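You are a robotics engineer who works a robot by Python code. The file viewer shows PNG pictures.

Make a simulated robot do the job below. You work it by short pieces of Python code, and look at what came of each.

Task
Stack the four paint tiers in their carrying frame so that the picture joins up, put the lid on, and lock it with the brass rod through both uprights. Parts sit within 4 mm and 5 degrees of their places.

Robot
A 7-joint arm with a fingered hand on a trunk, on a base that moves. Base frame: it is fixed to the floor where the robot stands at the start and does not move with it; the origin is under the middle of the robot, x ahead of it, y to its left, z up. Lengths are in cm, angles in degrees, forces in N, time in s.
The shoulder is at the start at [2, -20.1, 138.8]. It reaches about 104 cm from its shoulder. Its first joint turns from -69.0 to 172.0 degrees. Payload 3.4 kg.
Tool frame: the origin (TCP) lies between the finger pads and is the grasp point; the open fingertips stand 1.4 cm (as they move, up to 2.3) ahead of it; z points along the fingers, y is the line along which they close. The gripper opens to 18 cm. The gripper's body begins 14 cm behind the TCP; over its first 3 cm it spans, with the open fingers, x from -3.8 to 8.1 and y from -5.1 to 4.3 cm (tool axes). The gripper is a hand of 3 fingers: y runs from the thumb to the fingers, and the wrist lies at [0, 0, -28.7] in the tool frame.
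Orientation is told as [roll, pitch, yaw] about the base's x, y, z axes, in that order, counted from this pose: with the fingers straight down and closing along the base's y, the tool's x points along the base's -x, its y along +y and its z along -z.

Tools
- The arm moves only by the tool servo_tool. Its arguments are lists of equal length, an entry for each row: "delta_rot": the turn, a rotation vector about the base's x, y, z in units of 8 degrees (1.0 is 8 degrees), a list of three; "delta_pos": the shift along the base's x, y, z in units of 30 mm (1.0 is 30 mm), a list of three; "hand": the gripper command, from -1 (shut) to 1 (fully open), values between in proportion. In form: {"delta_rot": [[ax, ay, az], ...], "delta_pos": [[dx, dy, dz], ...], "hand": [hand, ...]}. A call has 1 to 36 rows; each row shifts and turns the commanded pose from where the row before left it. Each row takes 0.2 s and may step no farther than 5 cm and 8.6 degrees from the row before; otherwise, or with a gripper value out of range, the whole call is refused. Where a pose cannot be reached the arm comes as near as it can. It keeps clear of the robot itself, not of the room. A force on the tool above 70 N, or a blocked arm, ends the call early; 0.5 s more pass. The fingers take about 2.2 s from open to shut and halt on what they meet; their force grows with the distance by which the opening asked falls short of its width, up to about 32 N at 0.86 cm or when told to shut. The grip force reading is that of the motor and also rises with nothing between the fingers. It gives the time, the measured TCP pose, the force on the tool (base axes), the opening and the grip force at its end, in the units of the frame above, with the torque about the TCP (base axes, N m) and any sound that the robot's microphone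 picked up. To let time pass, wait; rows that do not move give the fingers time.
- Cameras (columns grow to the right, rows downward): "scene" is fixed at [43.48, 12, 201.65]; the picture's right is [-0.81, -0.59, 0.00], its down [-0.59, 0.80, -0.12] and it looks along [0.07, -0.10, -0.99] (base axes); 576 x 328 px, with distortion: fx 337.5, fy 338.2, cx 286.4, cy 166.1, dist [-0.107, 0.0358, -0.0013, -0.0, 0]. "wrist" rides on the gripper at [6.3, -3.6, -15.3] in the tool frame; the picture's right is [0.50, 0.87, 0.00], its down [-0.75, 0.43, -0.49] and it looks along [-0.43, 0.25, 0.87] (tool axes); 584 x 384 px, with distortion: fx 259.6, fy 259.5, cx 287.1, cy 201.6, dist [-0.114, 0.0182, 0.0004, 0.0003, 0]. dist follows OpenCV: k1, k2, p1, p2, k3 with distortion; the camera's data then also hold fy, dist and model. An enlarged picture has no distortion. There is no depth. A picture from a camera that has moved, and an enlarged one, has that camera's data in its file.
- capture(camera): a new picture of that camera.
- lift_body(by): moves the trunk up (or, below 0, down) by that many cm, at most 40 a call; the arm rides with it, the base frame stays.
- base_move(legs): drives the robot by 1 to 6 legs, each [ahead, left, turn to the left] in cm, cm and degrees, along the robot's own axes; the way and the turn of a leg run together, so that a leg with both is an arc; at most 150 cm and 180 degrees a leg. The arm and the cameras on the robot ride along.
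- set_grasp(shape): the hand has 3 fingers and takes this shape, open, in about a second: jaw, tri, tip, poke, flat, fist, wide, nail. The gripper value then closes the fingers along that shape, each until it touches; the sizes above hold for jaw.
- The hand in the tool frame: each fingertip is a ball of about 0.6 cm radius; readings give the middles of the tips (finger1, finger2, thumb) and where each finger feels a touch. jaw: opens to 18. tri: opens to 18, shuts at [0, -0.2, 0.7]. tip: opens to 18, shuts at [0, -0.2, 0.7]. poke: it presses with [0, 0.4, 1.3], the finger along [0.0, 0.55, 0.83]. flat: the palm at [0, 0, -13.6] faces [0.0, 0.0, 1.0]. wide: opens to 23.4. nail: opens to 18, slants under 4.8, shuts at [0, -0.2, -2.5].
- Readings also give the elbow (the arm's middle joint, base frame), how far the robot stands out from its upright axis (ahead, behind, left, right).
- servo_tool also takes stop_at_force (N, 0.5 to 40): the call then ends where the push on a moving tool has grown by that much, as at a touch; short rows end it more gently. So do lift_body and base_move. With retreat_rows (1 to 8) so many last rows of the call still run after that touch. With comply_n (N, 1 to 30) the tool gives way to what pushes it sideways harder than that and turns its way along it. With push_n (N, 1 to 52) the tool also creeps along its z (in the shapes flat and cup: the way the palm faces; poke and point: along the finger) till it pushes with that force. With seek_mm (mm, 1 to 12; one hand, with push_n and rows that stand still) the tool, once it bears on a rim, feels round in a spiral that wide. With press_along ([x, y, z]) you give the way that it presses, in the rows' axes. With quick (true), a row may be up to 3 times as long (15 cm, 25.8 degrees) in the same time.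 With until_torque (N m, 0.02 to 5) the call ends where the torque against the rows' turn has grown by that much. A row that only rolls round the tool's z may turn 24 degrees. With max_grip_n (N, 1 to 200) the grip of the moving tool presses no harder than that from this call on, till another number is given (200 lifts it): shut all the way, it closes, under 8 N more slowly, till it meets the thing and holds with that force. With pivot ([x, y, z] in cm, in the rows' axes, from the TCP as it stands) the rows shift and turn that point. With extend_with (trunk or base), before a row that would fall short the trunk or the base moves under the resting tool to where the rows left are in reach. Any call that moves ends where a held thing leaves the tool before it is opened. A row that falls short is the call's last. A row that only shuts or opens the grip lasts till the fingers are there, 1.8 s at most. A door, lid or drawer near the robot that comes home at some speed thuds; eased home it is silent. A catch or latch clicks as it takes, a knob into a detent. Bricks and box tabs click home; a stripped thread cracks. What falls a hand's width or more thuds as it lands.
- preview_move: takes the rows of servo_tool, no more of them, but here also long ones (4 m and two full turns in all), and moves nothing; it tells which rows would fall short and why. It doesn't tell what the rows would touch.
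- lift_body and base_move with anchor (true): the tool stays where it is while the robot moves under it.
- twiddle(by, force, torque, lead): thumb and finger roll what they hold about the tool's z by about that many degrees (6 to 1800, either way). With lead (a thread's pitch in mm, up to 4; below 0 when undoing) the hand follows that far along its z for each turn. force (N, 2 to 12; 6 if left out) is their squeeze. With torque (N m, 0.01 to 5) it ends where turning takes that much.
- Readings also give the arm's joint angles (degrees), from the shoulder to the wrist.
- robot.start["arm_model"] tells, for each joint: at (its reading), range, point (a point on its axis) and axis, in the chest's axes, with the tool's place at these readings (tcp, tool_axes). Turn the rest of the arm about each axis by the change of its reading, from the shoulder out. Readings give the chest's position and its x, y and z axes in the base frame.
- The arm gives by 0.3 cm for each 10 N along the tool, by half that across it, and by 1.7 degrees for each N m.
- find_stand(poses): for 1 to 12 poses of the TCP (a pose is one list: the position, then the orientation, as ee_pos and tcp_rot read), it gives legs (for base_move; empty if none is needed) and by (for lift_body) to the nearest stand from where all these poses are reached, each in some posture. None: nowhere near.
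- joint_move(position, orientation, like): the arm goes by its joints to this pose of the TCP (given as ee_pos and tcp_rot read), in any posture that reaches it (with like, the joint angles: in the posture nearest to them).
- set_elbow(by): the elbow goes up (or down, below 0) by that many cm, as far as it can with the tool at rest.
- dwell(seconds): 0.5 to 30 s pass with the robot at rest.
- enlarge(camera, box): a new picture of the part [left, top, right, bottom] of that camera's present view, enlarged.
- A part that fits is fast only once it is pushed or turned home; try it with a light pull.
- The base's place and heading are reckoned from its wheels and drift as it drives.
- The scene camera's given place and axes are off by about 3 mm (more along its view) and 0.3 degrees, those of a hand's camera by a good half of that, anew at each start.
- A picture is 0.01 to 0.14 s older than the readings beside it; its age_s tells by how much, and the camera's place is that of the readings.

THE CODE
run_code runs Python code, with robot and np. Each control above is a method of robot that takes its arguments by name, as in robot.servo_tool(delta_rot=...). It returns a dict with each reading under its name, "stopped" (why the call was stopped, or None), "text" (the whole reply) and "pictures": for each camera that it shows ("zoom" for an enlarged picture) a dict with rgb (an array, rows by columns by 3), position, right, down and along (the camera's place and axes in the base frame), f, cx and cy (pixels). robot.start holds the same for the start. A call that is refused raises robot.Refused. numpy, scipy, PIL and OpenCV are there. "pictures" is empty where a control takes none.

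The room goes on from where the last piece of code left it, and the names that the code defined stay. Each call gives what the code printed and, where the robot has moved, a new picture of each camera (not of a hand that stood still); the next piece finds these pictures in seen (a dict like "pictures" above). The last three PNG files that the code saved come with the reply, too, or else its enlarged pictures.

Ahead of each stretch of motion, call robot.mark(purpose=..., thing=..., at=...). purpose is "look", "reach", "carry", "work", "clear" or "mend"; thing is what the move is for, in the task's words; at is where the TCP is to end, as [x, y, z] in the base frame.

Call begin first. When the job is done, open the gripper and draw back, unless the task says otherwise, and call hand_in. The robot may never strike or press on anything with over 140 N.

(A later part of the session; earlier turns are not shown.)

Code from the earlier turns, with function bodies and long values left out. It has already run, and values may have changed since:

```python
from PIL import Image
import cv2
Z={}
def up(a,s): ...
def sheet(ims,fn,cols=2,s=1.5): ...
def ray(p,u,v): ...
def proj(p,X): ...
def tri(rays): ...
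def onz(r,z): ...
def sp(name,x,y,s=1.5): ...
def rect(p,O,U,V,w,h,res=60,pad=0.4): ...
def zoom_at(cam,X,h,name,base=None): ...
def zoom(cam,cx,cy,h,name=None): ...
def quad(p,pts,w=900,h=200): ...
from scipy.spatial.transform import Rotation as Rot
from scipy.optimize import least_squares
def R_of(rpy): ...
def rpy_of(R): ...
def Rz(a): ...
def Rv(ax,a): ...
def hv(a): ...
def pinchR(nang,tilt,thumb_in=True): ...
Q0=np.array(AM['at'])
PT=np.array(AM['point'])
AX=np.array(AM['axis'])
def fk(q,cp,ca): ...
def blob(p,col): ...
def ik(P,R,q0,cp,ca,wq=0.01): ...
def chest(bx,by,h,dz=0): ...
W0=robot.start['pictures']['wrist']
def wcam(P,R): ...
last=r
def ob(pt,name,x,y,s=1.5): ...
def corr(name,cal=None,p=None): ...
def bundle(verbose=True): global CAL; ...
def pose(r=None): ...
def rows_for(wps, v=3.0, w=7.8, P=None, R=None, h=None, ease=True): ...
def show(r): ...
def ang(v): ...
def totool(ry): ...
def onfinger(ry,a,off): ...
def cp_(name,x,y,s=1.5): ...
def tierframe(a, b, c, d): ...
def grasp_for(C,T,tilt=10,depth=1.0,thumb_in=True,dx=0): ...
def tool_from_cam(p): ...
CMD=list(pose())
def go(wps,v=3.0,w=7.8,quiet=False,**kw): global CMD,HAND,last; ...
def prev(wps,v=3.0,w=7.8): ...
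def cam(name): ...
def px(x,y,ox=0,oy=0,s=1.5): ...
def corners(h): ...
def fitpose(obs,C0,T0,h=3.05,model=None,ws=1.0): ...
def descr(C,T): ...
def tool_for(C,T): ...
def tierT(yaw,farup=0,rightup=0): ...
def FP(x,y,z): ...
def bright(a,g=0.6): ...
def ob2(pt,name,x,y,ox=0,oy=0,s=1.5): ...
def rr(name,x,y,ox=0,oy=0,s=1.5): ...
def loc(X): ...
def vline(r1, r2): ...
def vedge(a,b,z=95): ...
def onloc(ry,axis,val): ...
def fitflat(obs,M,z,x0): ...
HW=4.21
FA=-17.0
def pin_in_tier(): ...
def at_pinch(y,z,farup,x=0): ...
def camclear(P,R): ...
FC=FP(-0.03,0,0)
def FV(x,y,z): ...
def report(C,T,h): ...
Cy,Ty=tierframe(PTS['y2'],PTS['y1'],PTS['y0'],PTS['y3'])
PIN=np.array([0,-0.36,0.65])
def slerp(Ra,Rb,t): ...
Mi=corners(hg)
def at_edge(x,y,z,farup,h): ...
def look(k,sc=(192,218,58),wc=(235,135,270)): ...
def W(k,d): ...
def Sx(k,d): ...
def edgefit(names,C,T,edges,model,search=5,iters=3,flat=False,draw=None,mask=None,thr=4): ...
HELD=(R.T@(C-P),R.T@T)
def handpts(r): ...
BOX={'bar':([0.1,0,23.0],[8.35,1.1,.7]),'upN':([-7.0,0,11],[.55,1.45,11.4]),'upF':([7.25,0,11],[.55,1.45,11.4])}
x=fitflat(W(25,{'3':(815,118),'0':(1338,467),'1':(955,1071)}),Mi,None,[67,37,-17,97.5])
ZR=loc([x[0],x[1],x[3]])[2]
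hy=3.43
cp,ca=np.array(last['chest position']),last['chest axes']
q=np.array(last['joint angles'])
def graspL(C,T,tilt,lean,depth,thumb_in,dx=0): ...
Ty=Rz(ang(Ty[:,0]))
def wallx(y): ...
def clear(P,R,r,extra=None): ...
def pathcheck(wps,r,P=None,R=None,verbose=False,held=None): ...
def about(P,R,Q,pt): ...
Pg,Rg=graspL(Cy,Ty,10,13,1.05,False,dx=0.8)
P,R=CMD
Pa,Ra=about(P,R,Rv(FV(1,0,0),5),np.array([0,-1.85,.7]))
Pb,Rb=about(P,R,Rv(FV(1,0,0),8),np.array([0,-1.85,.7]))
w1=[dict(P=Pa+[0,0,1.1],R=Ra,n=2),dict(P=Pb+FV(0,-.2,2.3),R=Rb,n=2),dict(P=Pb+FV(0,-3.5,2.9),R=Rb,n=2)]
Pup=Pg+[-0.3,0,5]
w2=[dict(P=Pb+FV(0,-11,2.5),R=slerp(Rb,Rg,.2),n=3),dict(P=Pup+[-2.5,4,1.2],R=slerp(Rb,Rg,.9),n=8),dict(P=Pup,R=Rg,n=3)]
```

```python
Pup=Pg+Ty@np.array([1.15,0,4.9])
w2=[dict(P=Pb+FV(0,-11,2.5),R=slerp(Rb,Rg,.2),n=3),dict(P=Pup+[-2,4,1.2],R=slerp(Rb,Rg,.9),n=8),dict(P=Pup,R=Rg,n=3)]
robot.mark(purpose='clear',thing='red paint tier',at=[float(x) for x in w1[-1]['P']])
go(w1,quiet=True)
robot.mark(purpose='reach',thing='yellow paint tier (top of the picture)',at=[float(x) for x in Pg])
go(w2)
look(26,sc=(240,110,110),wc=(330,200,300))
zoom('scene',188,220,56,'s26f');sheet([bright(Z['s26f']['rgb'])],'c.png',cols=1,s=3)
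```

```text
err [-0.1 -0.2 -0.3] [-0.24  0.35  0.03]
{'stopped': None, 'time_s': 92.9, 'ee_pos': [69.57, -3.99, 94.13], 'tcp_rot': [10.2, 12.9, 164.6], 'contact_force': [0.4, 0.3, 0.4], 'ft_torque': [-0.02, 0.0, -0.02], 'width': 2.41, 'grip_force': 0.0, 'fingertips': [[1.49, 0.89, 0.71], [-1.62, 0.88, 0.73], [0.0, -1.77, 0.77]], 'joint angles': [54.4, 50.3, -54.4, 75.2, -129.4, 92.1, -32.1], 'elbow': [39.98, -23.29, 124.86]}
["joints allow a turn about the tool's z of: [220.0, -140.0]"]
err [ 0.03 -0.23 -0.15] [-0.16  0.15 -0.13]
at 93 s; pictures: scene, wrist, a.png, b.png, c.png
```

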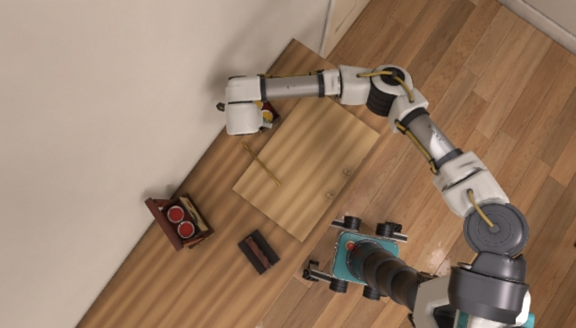

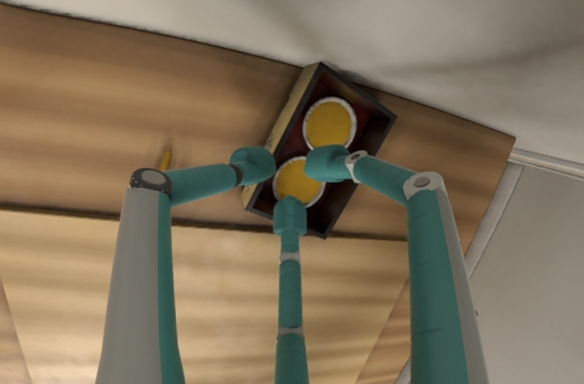

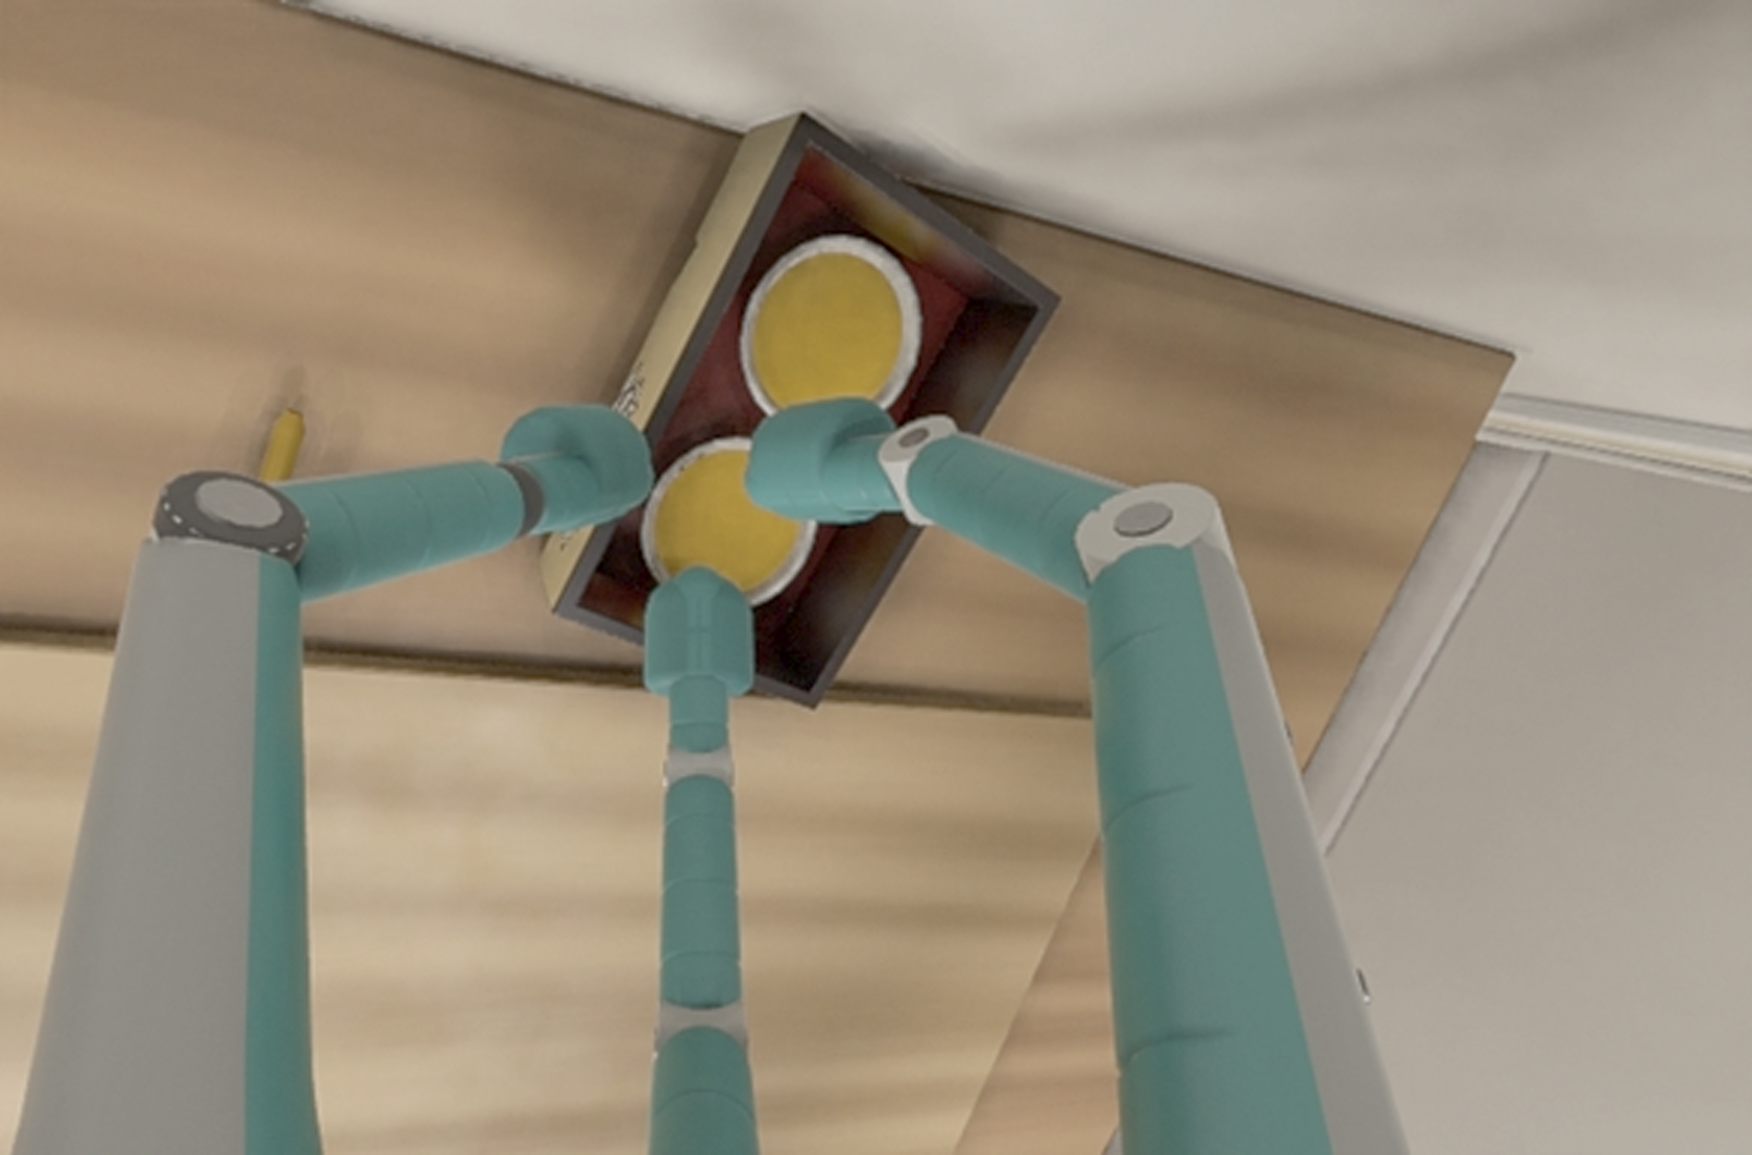

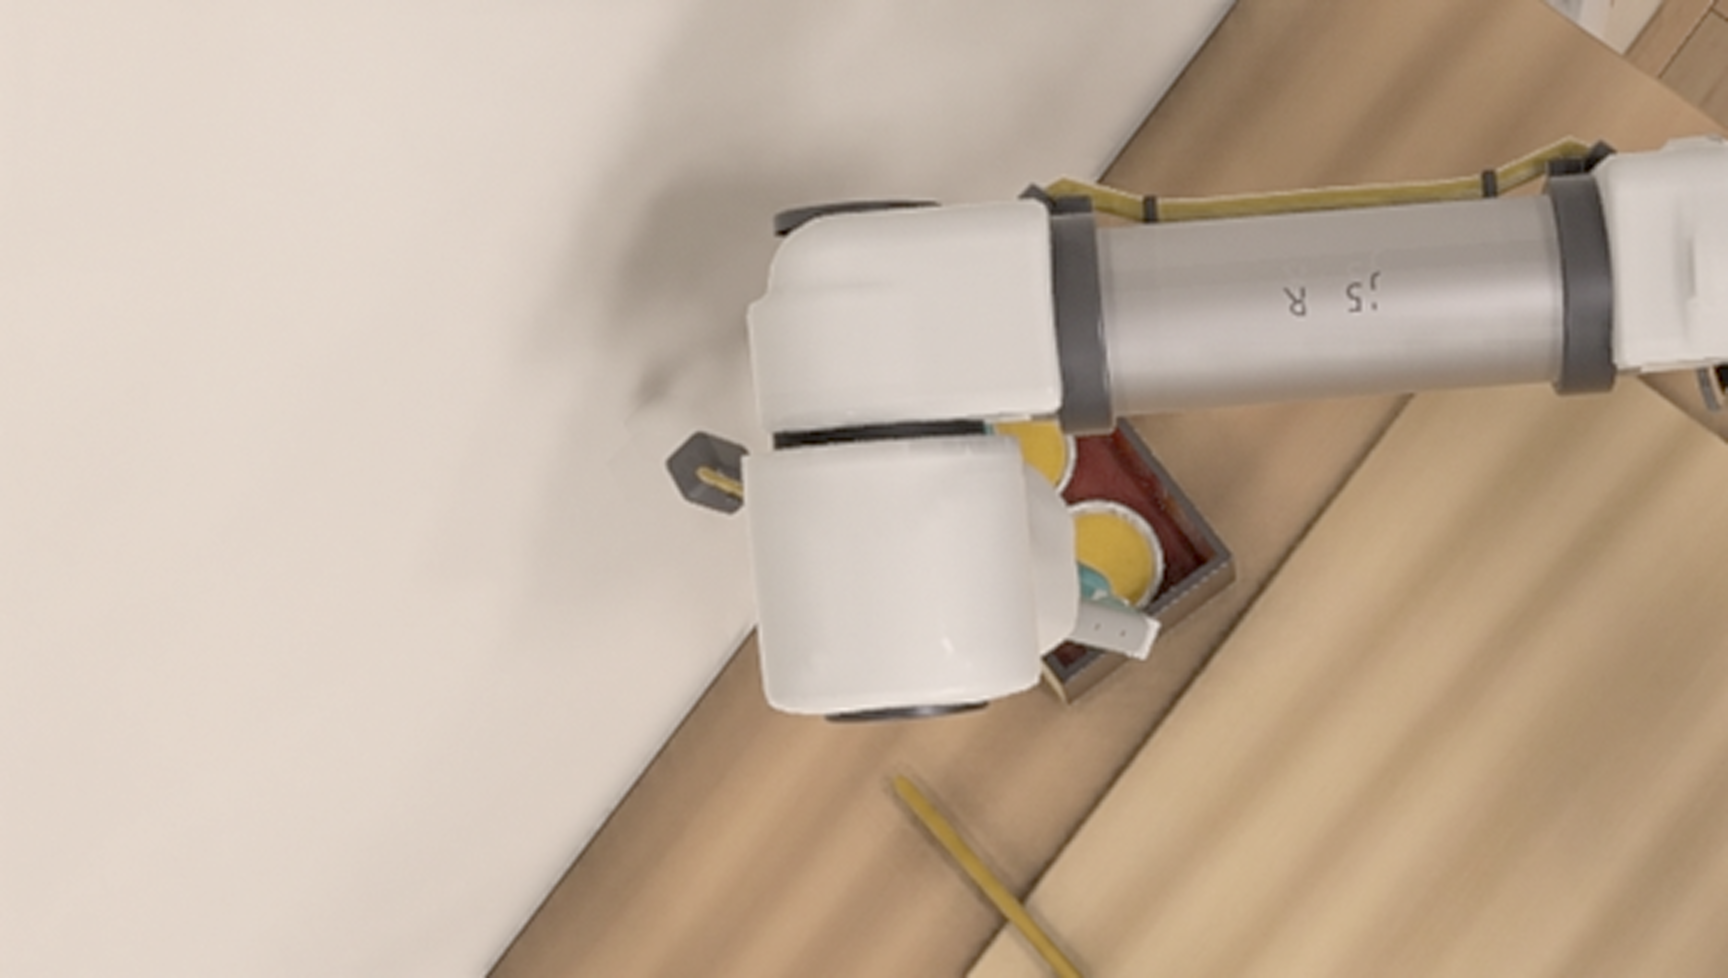

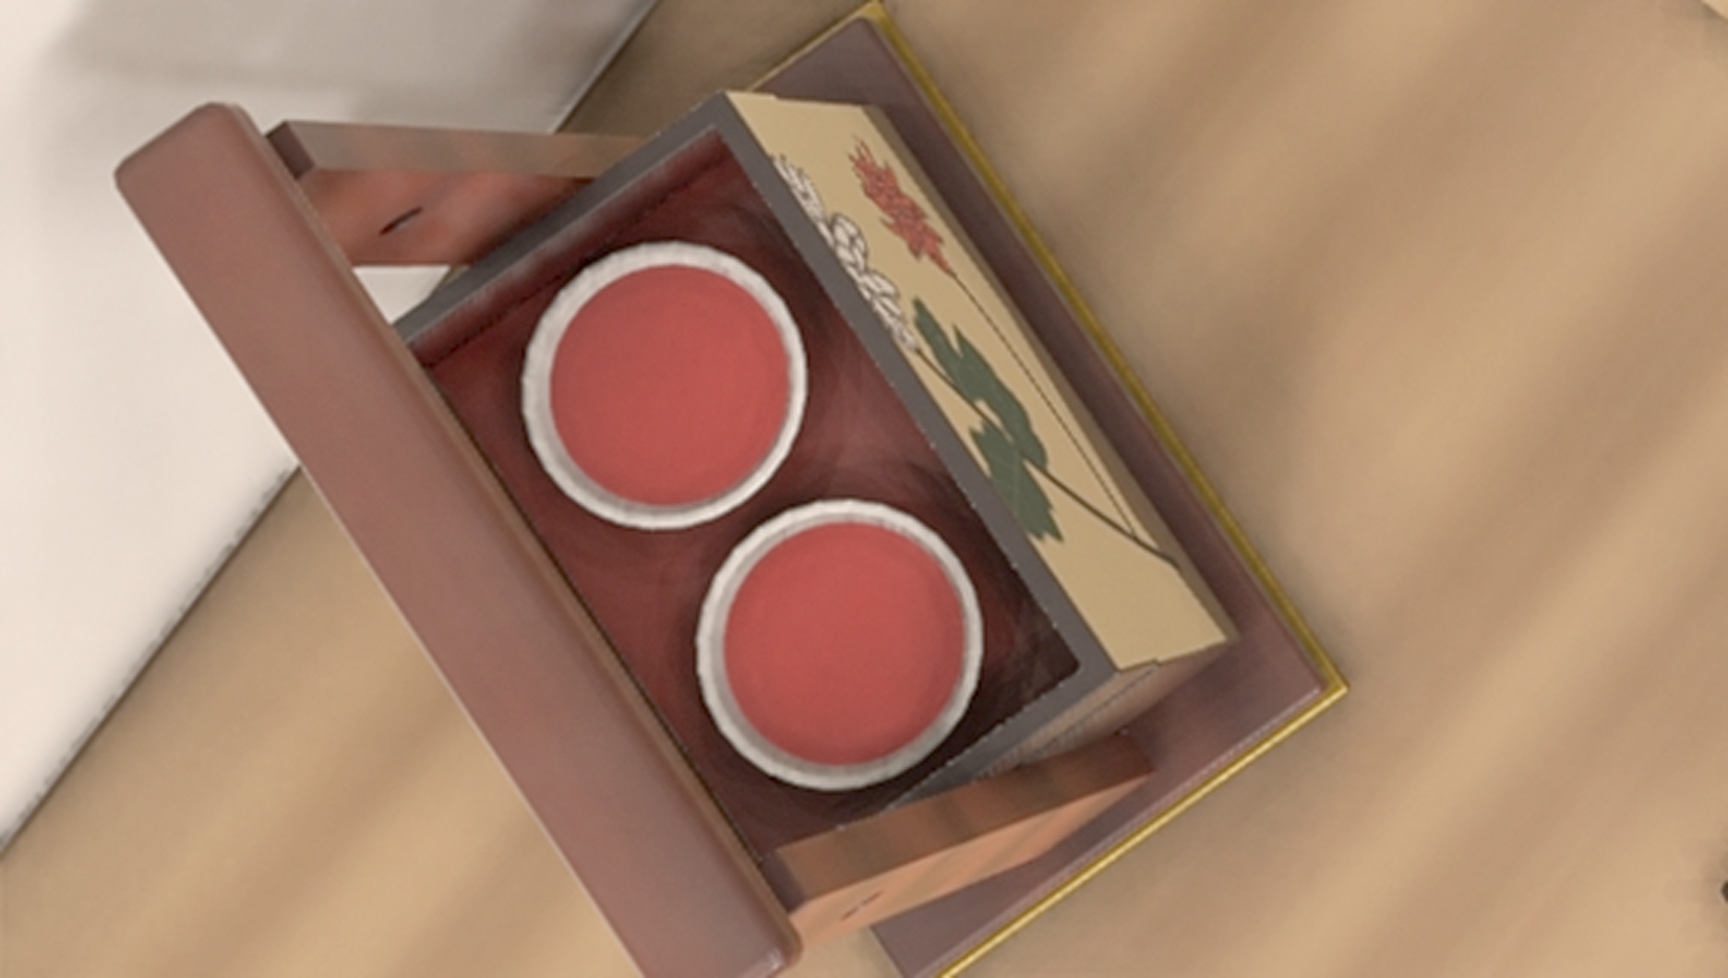

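```python
x=fitflat(W(26,{'1':(803,111),'2':(1062,297),'3':(813,709),'0':(553,613)}),Mi,None,[70.6,-7.9,164.7,89.7])
Cy=np.array([x[0],x[1],x[3]]);Ty=Rz(x[2])
def fk_axes(q,cp,ca):
    R=np.eye(3);t=np.zeros(3);A=[];C=np.array(ca).T
    for i in range(7):
        A.append((C@(R@PT[i]+t)+cp,C@R@AX[i]))
        Ri=Rv(AX[i],q[i]-Q0[i]);t=t+R@(PT[i]-Ri@PT[i]);R=R@Ri
    return A
def housing(q,cp,ca):
    p,R,_=fk(q,cp,ca);Wc=p-28.7*R[:,2];A=fk_axes(q,cp,ca);a=A[5][1];f=A[4][1];u=np.cross(a,f)
    pts=[Wc+s*a+r*(np.cos(t)*f+np.sin(t)*u) for s,r in[(3.7,3.9),(-3.7,3.9),(-8.5,3.8),(-9.9,2.6)] for t in np.linspace(0,6.28,16)]
    return np.array(pts),Wc,a
cp,ca=np.array(last['chest position']),last['chest axes'];q=np.array(last['joint angles'])
H,Wc,a=housing(q,cp,ca);print(Wc,a)
p=cam('s26');im=up(bright(p['rgb']),3).copy()
for u,v in proj(p,H): cv2.circle(im,(int(u*3+1),int(v*3+1)),3,(255,0,0),-1)
Image.fromarray(im).save('a.png')
def hw(q): 
    H=housing(q,cp,ca)[0];return round(float((wallx(H[:,1])-H[:,0]).min()),1)
print('now',hw(q),'red placing',hw(np.array([62.6,17.7,-50.9,51.9,-123.7,85.4,-25.1])))
for lean,dx,tf in[(13,.8,18),(13,.8,24),(10,1.6,20),(6,2.7,20),(0,0,16)]:
    Pf,Rf=graspL(FP(0.08,0,ZR+hy),tierT(FA),tf,lean,1.3,False,dx)
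    for q0 in([62.6,17.7,-50.9,51.9,-123.7,85.4,150],[75,25,-20,45,-90,95,150]):
        qf,ef=ik(Pf+[0,0,.9],Rf,np.array(q0),cp,ca,.003);print(lean,dx,tf,qf.round(0),round(ef,2),'housing',hw(qf),fk(qf,cp,ca)[2][3].round(0),clear(Pf+[0,0,.9],Rf,1.1))
Pg,Rg=graspL(Cy,Ty,10,13,1.05,False,dx=0.8);qg,eg=ik(Pg,Rg,q,cp,ca,.003);print('pick',hw(qg),clear(Pg,Rg,1.8))
```

```text
rms 0.02 [ 70.54  -7.79 164.5   89.77]
[ 64.26   3.2  122.  ] [-0.64  0.72 -0.29]
now 5.2 red placing 4.5
13 0.8 18 [  65.   17.  -42.   41. -114.   87.  145.] 0.0 housing -0.4 [ 44.  -1. 125.] {'bar': 1.59, 'upN': 4.28, 'upF': 1.12, 'wall': 2.1}
13 0.8 18 [  65.   18.  -43.   41. -113.   87.  145.] 0.0 housing -0.4 [ 44.  -1. 125.] {'bar': 1.59, 'upN': 4.28, 'upF': 1.12, 'wall': 2.1}
13 0.8 24 [  60.   21.  -40.   49. -112.   84.  146.] 0.0 housing 0.7 [ 43.  -4. 123.] {'bar': 2.49, 'upN': 4.68, 'upF': 1.7, 'wall': 3.28}
13 0.8 24 [  60.   21.  -40.   49. -111.   83.  146.] 0.0 housing 0.7 [ 43.  -4. 123.] {'bar': 2.49, 'upN': 4.68, 'upF': 1.7, 'wall': 3.28}
10 1.6 20 [  63.   19.  -42.   46. -115.   85.  146.] 0.0 housing 0.4 [ 43.  -3. 124.] {'bar': 1.89, 'upN': 4.69, 'upF': 1.15, 'wall': 3.19}
10 1.6 20 [  63.   19.  -43.   46. -114.   85.  146.] 0.0 housing 0.4 [ 43.  -3. 124.] {'bar': 1.89, 'upN': 4.69, 'upF': 1.15, 'wall': 3.19}
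6 2.7 20 [  63.   20.  -44.   49. -117.   83.  147.] 0.0 housing 1.0 [ 43.  -3. 124.] {'bar': 1.9, 'upN': 5.11, 'upF': 0.88, 'wall': 2.83}
6 2.7 20 [  63.   20.  -44.   49. -117.   83.  147.] 0.0 housing 1.0 [ 43.  -3. 124.] {'bar': 1.9, 'upN': 5.11, 'upF': 0.88, 'wall': 2.83}
0 0 16 [  63.   21.  -48.   59. -122.   86.  156.] 0.0 housing 4.8 [ 43.  -3. 124.] {'bar': 1.42, 'upN': 1.72, 'upF': 1.78, 'wall': 6.05}
0 0 16 [  63.   21.  -48.   59. -122.   86.  156.] 0.0 housing 4.8 [ 43.  -3. 124.] {'bar': 1.42, 'upN': 1.72, 'upF': 1.78, 'wall': 6.05}
pick 3.9 {'bar': 27.35, 'upN': 30.7, 'upF': 27.26, 'wall': 0.81}
at 93 s; pictures: a.png
```

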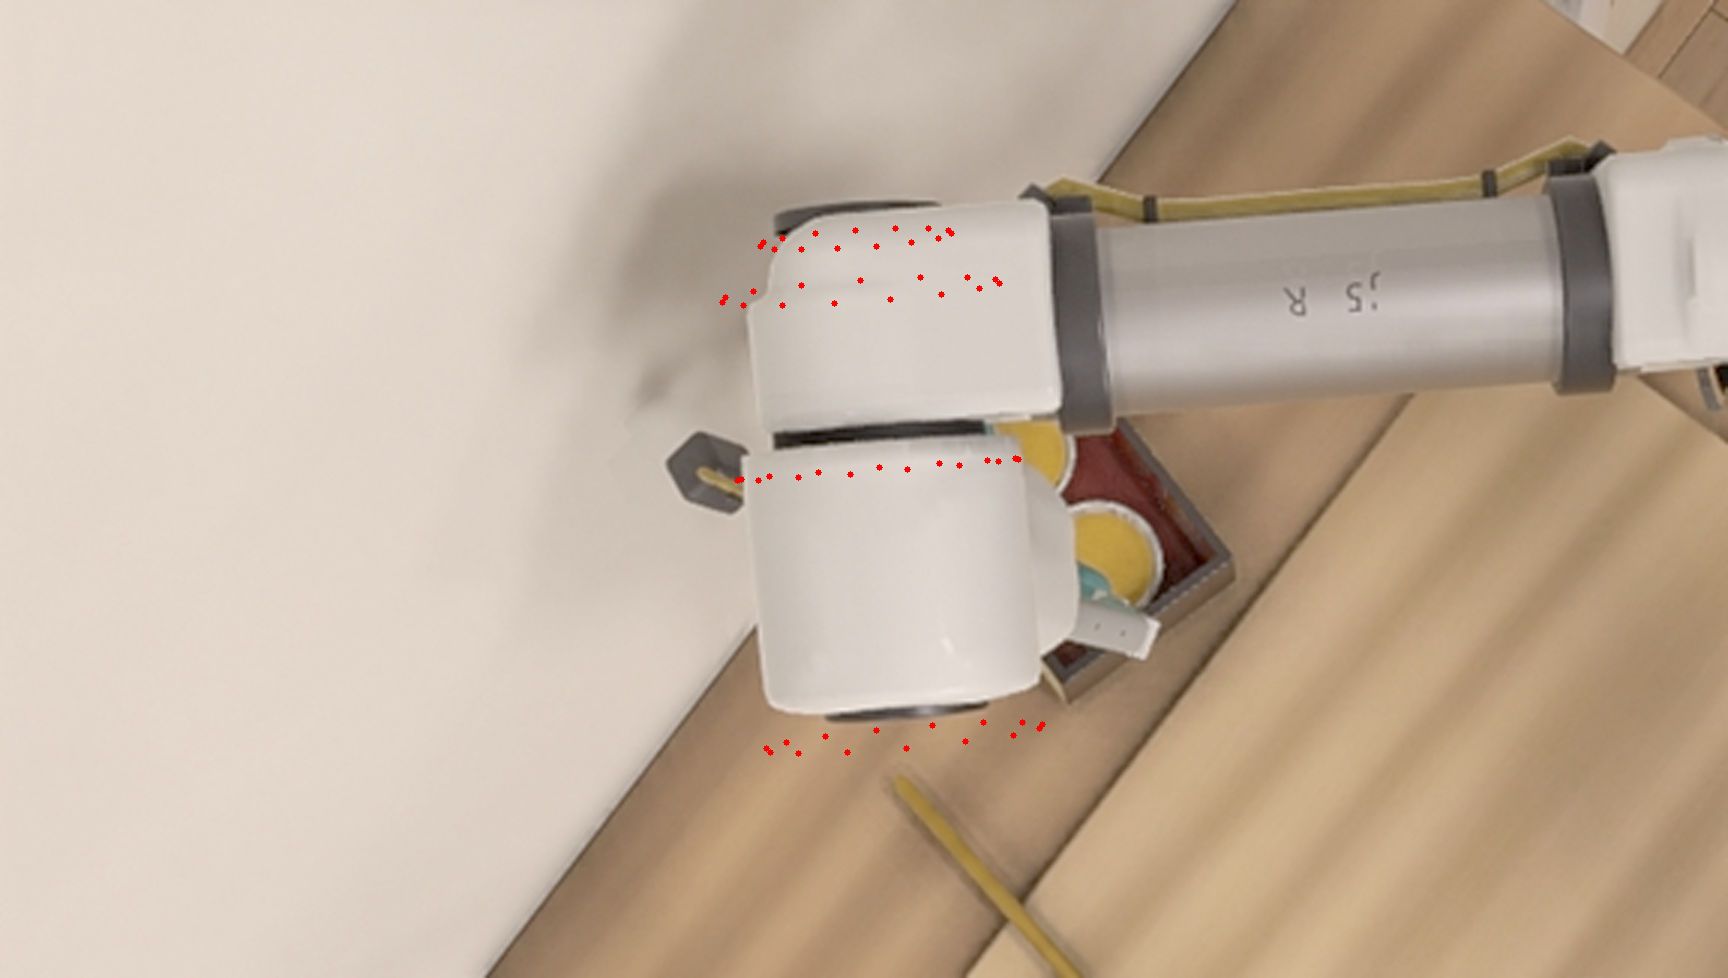

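```python
print('cam',cam('w26')['position'])
for xy in[(1505,393),(1750,430),(1480,437),(1750,489)]: print(xy,[onz(rr('w26',*xy,s=3),z) for z in(0,10)])
print('table edge',[onz(rr('w26',*xy,s=3),85.85) for xy in[(1516,353),(1000,205),(700,122),(330,12)]])
zoom('wrist',540,158,64,'w26b');sheet([bright(Z['w26b']['rgb'])],'a.png',cols=1,s=2)
for tilt,lean,dx in[(10,13,.8),(10,6,2.6),(5,6,2.3),(0,6,2),(5,3,3.1),(5,8,1.7),(0,8,1.4),(0,10,.8)]:
    Pg,Rg=graspL(Cy,Ty,tilt,lean,1.05,False,dx);o=[]
    for tf in(14,18,22):
        Pf,Rf=graspL(FP(0.08,0,ZR+hy),tierT(FA),tf,lean,1.3,False,dx)
        qf,ef=ik(Pf+[0,0,.9],Rf,np.array([62.6,17.7,-50.9,51.9,-123.7,85.4,150]),cp,ca,.003);c=clear(Pf+[0,0,.9],Rf,1.1);o.append((tf,hw(qf),c['bar'],c['upF']))
    print(tilt,lean,dx,'pick',clear(Pg,Rg,1.8)['wall'],o)
# elbow swivel
Pf,Rf=graspL(FP(0.08,0,ZR+hy),tierT(FA),18,10,1.3,False,1.2)
for q3 in(-30,-45,-60,-75,-90):
    def f(x):
        qq=np.r_[x[:2],q3,x[2:]];p,r,_=fk(qq,cp,ca);return np.r_[p-Pf,Rot.from_matrix(r@Rf.T).as_rotvec()*30]
    s=least_squares(f,[63,19,46,-115,85,146]);qq=np.r_[s.x[:2],q3,s.x[2:]];print(qq.round(0),hw(qq),fk(qq,cp,ca)[2][3].round(0))
```

```text
cam [ 73.78   1.68 109.52]
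(1505, 393) [array([  88.26, -180.24,    0.  ]), array([  86.94, -163.63,   10.  ])]
(1750, 430) [array([  94.34, -254.71,    0.  ]), array([  92.46, -231.3 ,   10.  ])]
(1480, 437) [array([  80.15, -179.87,    0.  ]), array([  79.57, -163.29,   10.  ])]
(1750, 489) [array([  83.62, -267.18,    0.  ]), array([  82.72, -242.64,   10.  ])]
table edge [array([ 78.33, -37.1 ,  85.85]), array([ 77.96, -13.48,  85.85]), array([77.74, -4.22, 85.85]), array([77.69,  4.57, 85.85])]
10 13 0.8 pick 0.81 [(14, -1.0, 0.99, 0.64), (18, -0.4, 1.59, 1.12), (22, 0.3, 2.19, 1.52)]
10 6 2.6 pick 0.56 [(14, 0.1, 1.03, 0.5), (18, 0.7, 1.61, 0.78), (22, 1.4, 2.2, 1.03)]
5 6 2.3 pick 0.72 [(14, 0.4, 1.03, 0.55), (18, 1.0, 1.61, 0.87), (22, 1.6, 2.2, 1.13)]
0 6 2 pick 0.87 [(14, 0.6, 1.03, 0.59), (18, 1.2, 1.61, 0.96), (22, 1.9, 2.2, 1.26)]
5 3 3.1 pick 0.63 [(14, 0.9, 1.08, 0.45), (18, 1.5, 1.64, 0.71), (22, 2.1, 2.23, 0.97)]
5 8 1.7 pick 0.72 [(14, 0.1, 1.01, 0.61), (18, 0.7, 1.6, 1.0), (22, 1.4, 2.19, 1.33)]
0 8 1.4 pick 0.89 [(14, 0.3, 1.01, 0.64), (18, 1.0, 1.6, 1.08), (22, 1.6, 2.19, 1.45)]
0 10 0.8 pick 0.9 [(14, 0.1, 1.0, 0.64), (18, 0.7, 1.59, 1.19), (22, 1.4, 2.19, 1.62)]
[  60.   15.  -30.   45. -128.   90.  144.] 0.6 [ 42.  -0. 122.]
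[  64.   19.  -45.   44. -114.   85.  146.] 0.4 [ 43.  -2. 125.]
[  69.   21.  -60.   43. -101.   80.  148.] 0.3 [ 44.  -3. 127.]
[ 74.  23. -75.  43. -88.  74. 148.] 0.2 [ 45.  -4. 129.]
[ 79.  24. -90.  43. -75.  69. 147.] 0.3 [ 46.  -4. 132.]
at 93 s; pictures: a.png
```

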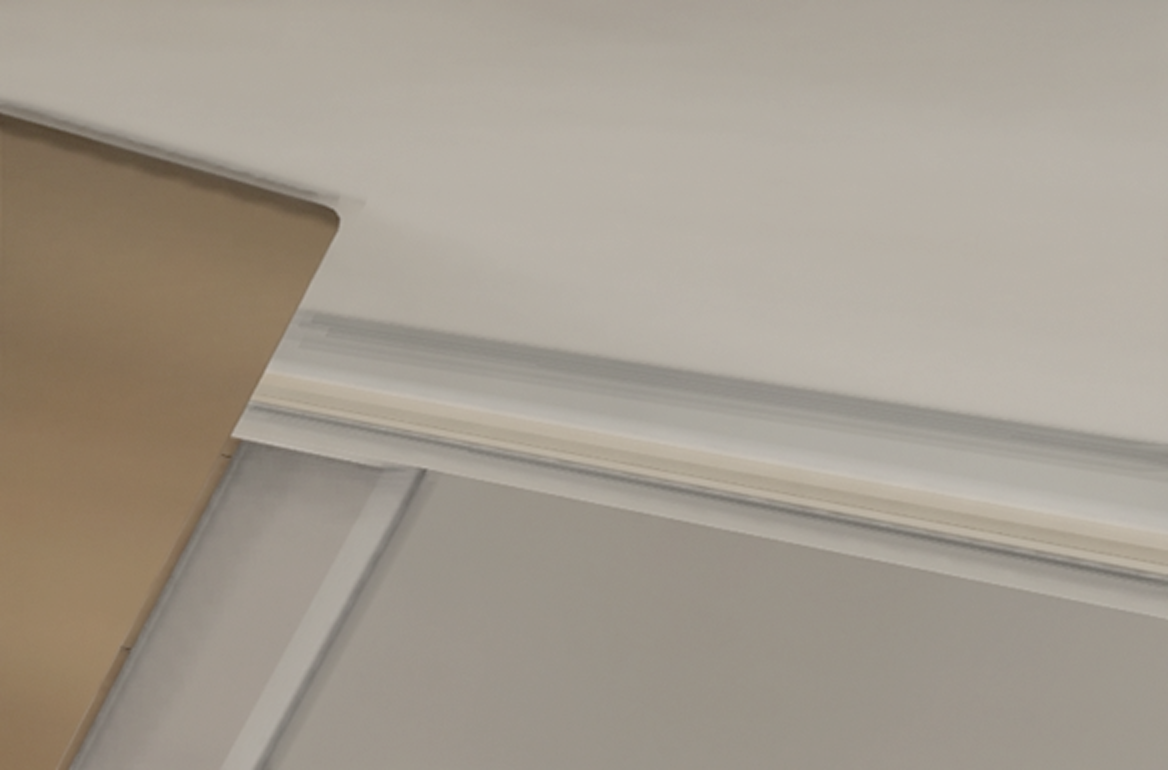

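```python
Z['w_0full']=W0
for xy in[(603,394),(728,459),(150,160),(500,352)]: print(xy,onz(rr('w_0full',*xy,s=3),0))
for xy in[(590,417),(720,486)]: print(xy,[onz(rr('w_0full',*xy,s=3),z)[0].round(1) for z in(6,8,10,12)])
a=up(bright(W0['rgb'][100:200,160:290]),10);Image.fromarray(a).save('a.png')
zoom('scene',330,40,54,'s_door');sheet([bright(Z['s_door']['rgb'])],'b.png',cols=1,s=3)
```

```text
(603, 394) [ 77.78 -62.54   0.  ]
(728, 459) [ 77.29 -38.68   0.  ]
(150, 160) [  78.98 -145.6     0.  ]
(500, 352) [ 79.94 -80.93   0.  ]
(590, 417) [np.float64(80.2), np.float64(79.3), np.float64(78.5), np.float64(77.6)]
(720, 486) [np.float64(80.0), np.float64(79.2), np.float64(78.4), np.float64(77.5)]
at 93 s; pictures: a.png, b.png
```

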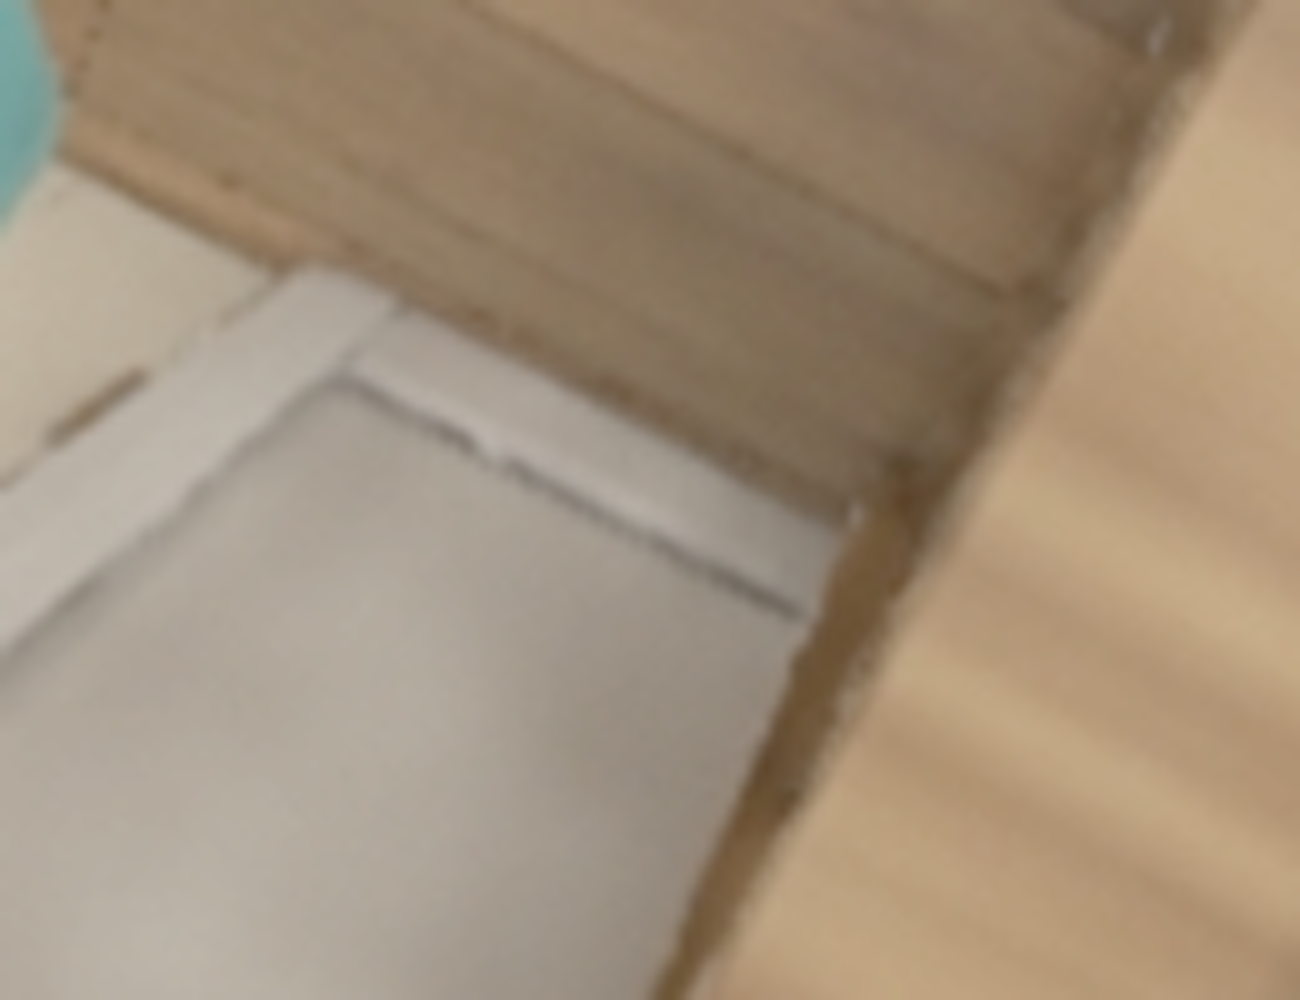

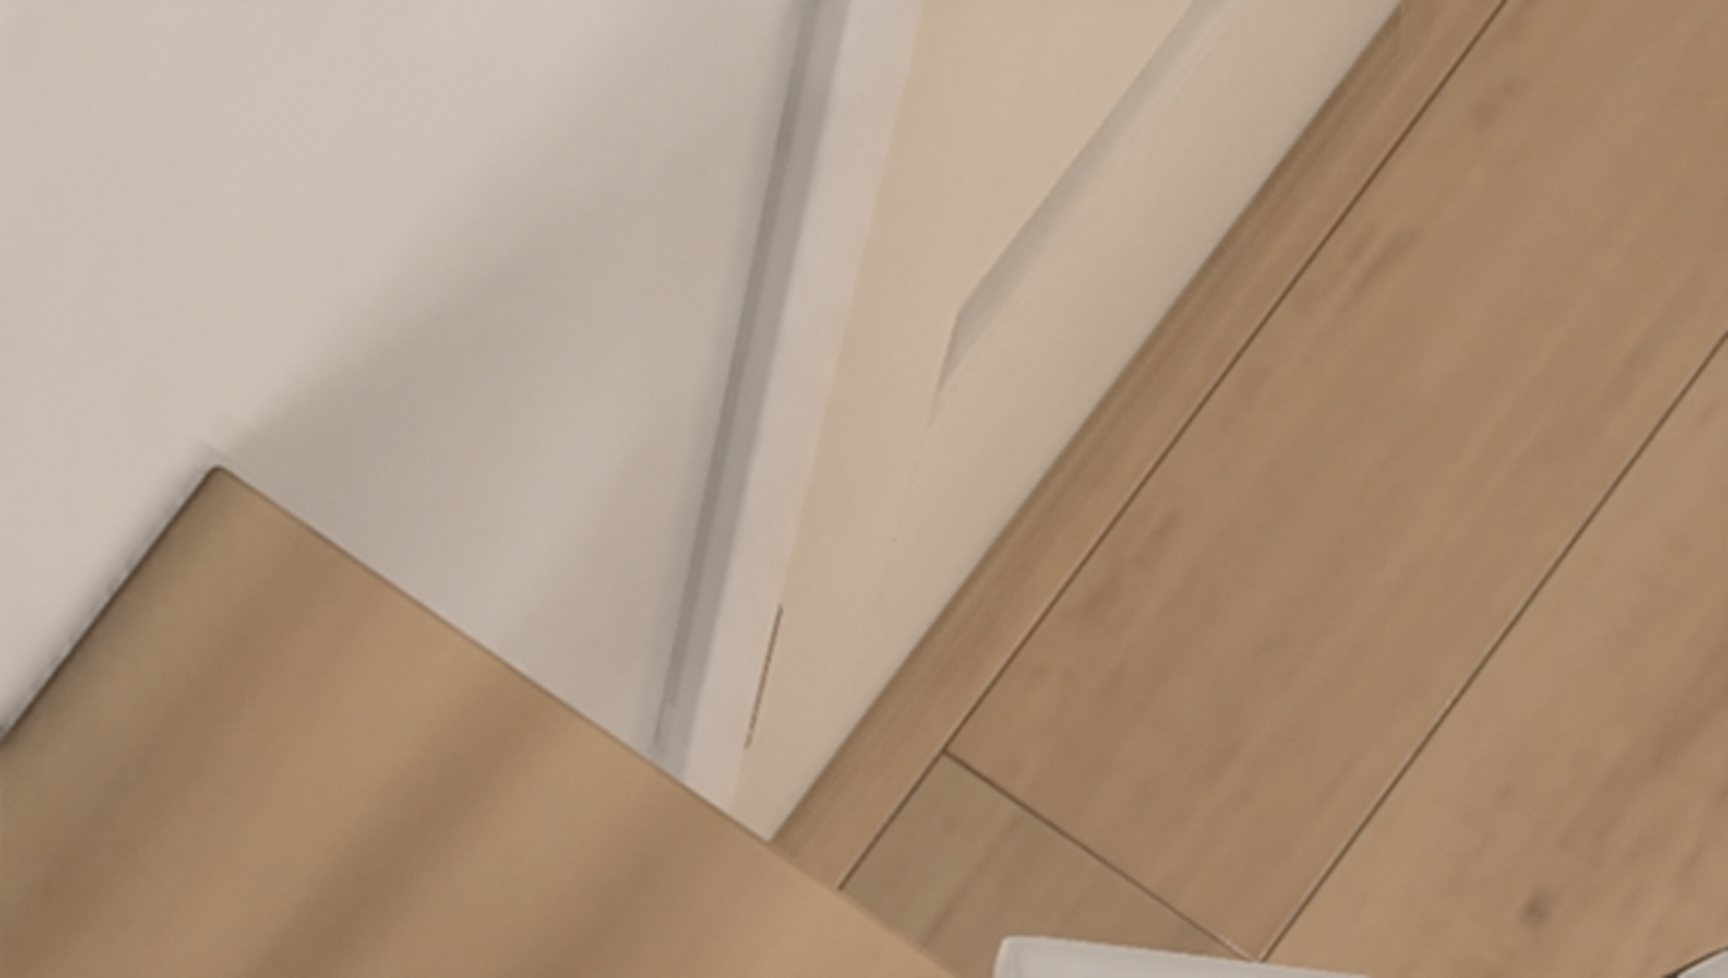

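```python
def wallx(y): return 78.2-0.0122*(y+4)
Pg,Rg=graspL(Cy,Ty,8,8,1.1,False,dx=1.85);print(Pg,rpy_of(Rg))
e=pose()[0]-CMD[0]
wps=[dict(P=Pg+Ty@np.array([.4,0,2.4])-e*.5,R=Rg,n=3),dict(P=Pg-e*.5,n=3)]
pathcheck(wps,1.8)
robot.mark(purpose='reach',thing='yellow paint tier',at=[float(x) for x in Pg])
go(wps,stop_at_force=4)
if not last['stopped']:
    go([dict(h=-1,n=1),dict(n=2)],max_grip_n=20)
    robot.mark(purpose='carry',thing='yellow paint tier',at=[float(x) for x in Pg+[-3,1,3.5]])
    go([dict(P=Pg+[-0.3,0,1.3],R=Rv(Ty[:,0],2)@Rg,n=2),dict(P=Pg+[-3,1,3.8],R=Rv(Ty[:,0],5)@Rg,n=3)])
look(27,sc=(262,112,60),wc=(350,170,300))
```

```text
[69.66 -3.68 89.35] [  8.    8.  164.5]
{'bar': (28.35, 5), 'upN': (31.91, 0), 'upF': (28.25, 5), 'wall': (0.95, 5)} max step 0.83 1.79 6
{'stopped': None, 'time_s': 95.3, 'ee_pos': [69.47, -3.64, 89.26], 'tcp_rot': [8.2, 8.0, 164.4], 'contact_force': [0.2, -0.2, -0.5], 'ft_torque': [0.01, 0.01, 0.01], 'width': 2.41, 'grip_force': 0.0, 'fingertips': [[1.49, 0.89, 0.71], [-1.62, 0.88, 0.73], [0.0, -1.77, 0.77]], 'joint angles': [52.2, 47.5, -53.9, 66.4, -126.6, 87.1, -37.2], 'elbow': [39.56, -21.99, 123.18]}
["joints allow a turn about the tool's z of: [230.0, -130.0]"]
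err [-0.17 -0.07 -0.17] [-0.19  0.05 -0.13]
{'stopped': None, 'time_s': 96.9, 'ee_pos': [69.49, -3.63, 89.21], 'tcp_rot': [8.2, 8.0, 164.4], 'contact_force': [-0.3, -0.1, -0.2], 'ft_torque': [-0.03, 0.01, 0.01], 'width': 0.46, 'grip_force': 20.1, 'fingertips': [[0.36, 0.29, 0.63], [-0.41, 0.31, 0.64], [-0.09, -0.9, 0.63]], 'joint angles': [52.1, 47.5, -53.9, 66.4, -126.6, 87.0, -37.2], 'elbow': [39.56, -21.99, 123.18]}
['mean force: [0.16, 0.07, 0.1]', 'touch: [-, -, [-0.01, -0.61, 0.62]]', "joints allow a turn about the tool's z of: [230.0, -130.0]"]
err [-0.15 -0.06 -0.22] [-0.19  0.05 -0.13]
{'stopped': None, 'time_s': 98.6, 'ee_pos': [66.75, -3.01, 92.87], 'tcp_rot': [13.4, 7.8, 165.3], 'contact_force': [0.3, 0.1, -1.7], 'ft_torque': [0.05, 0.02, -0.04], 'width': 0.47, 'grip_force': 20.2, 'fingertips': [[0.36, 0.29, 0.63], [-0.41, 0.31, 0.64], [-0.01, -0.71, 0.52]], 'joint angles': [54.0, 47.6, -54.4, 73.4, -128.5, 97.0, -32.8], 'elbow': [40.11, -21.85, 124.05]}
['touch: [-, -, [-0.01, -0.5, 0.58]]', "joints allow a turn about the tool's z of: [220.0, -140.0]"]
err [ 0.09 -0.33 -0.28] [-0.29  0.25  0.05]
at 99 s; pictures: scene, wrist, a.png, b.png
```

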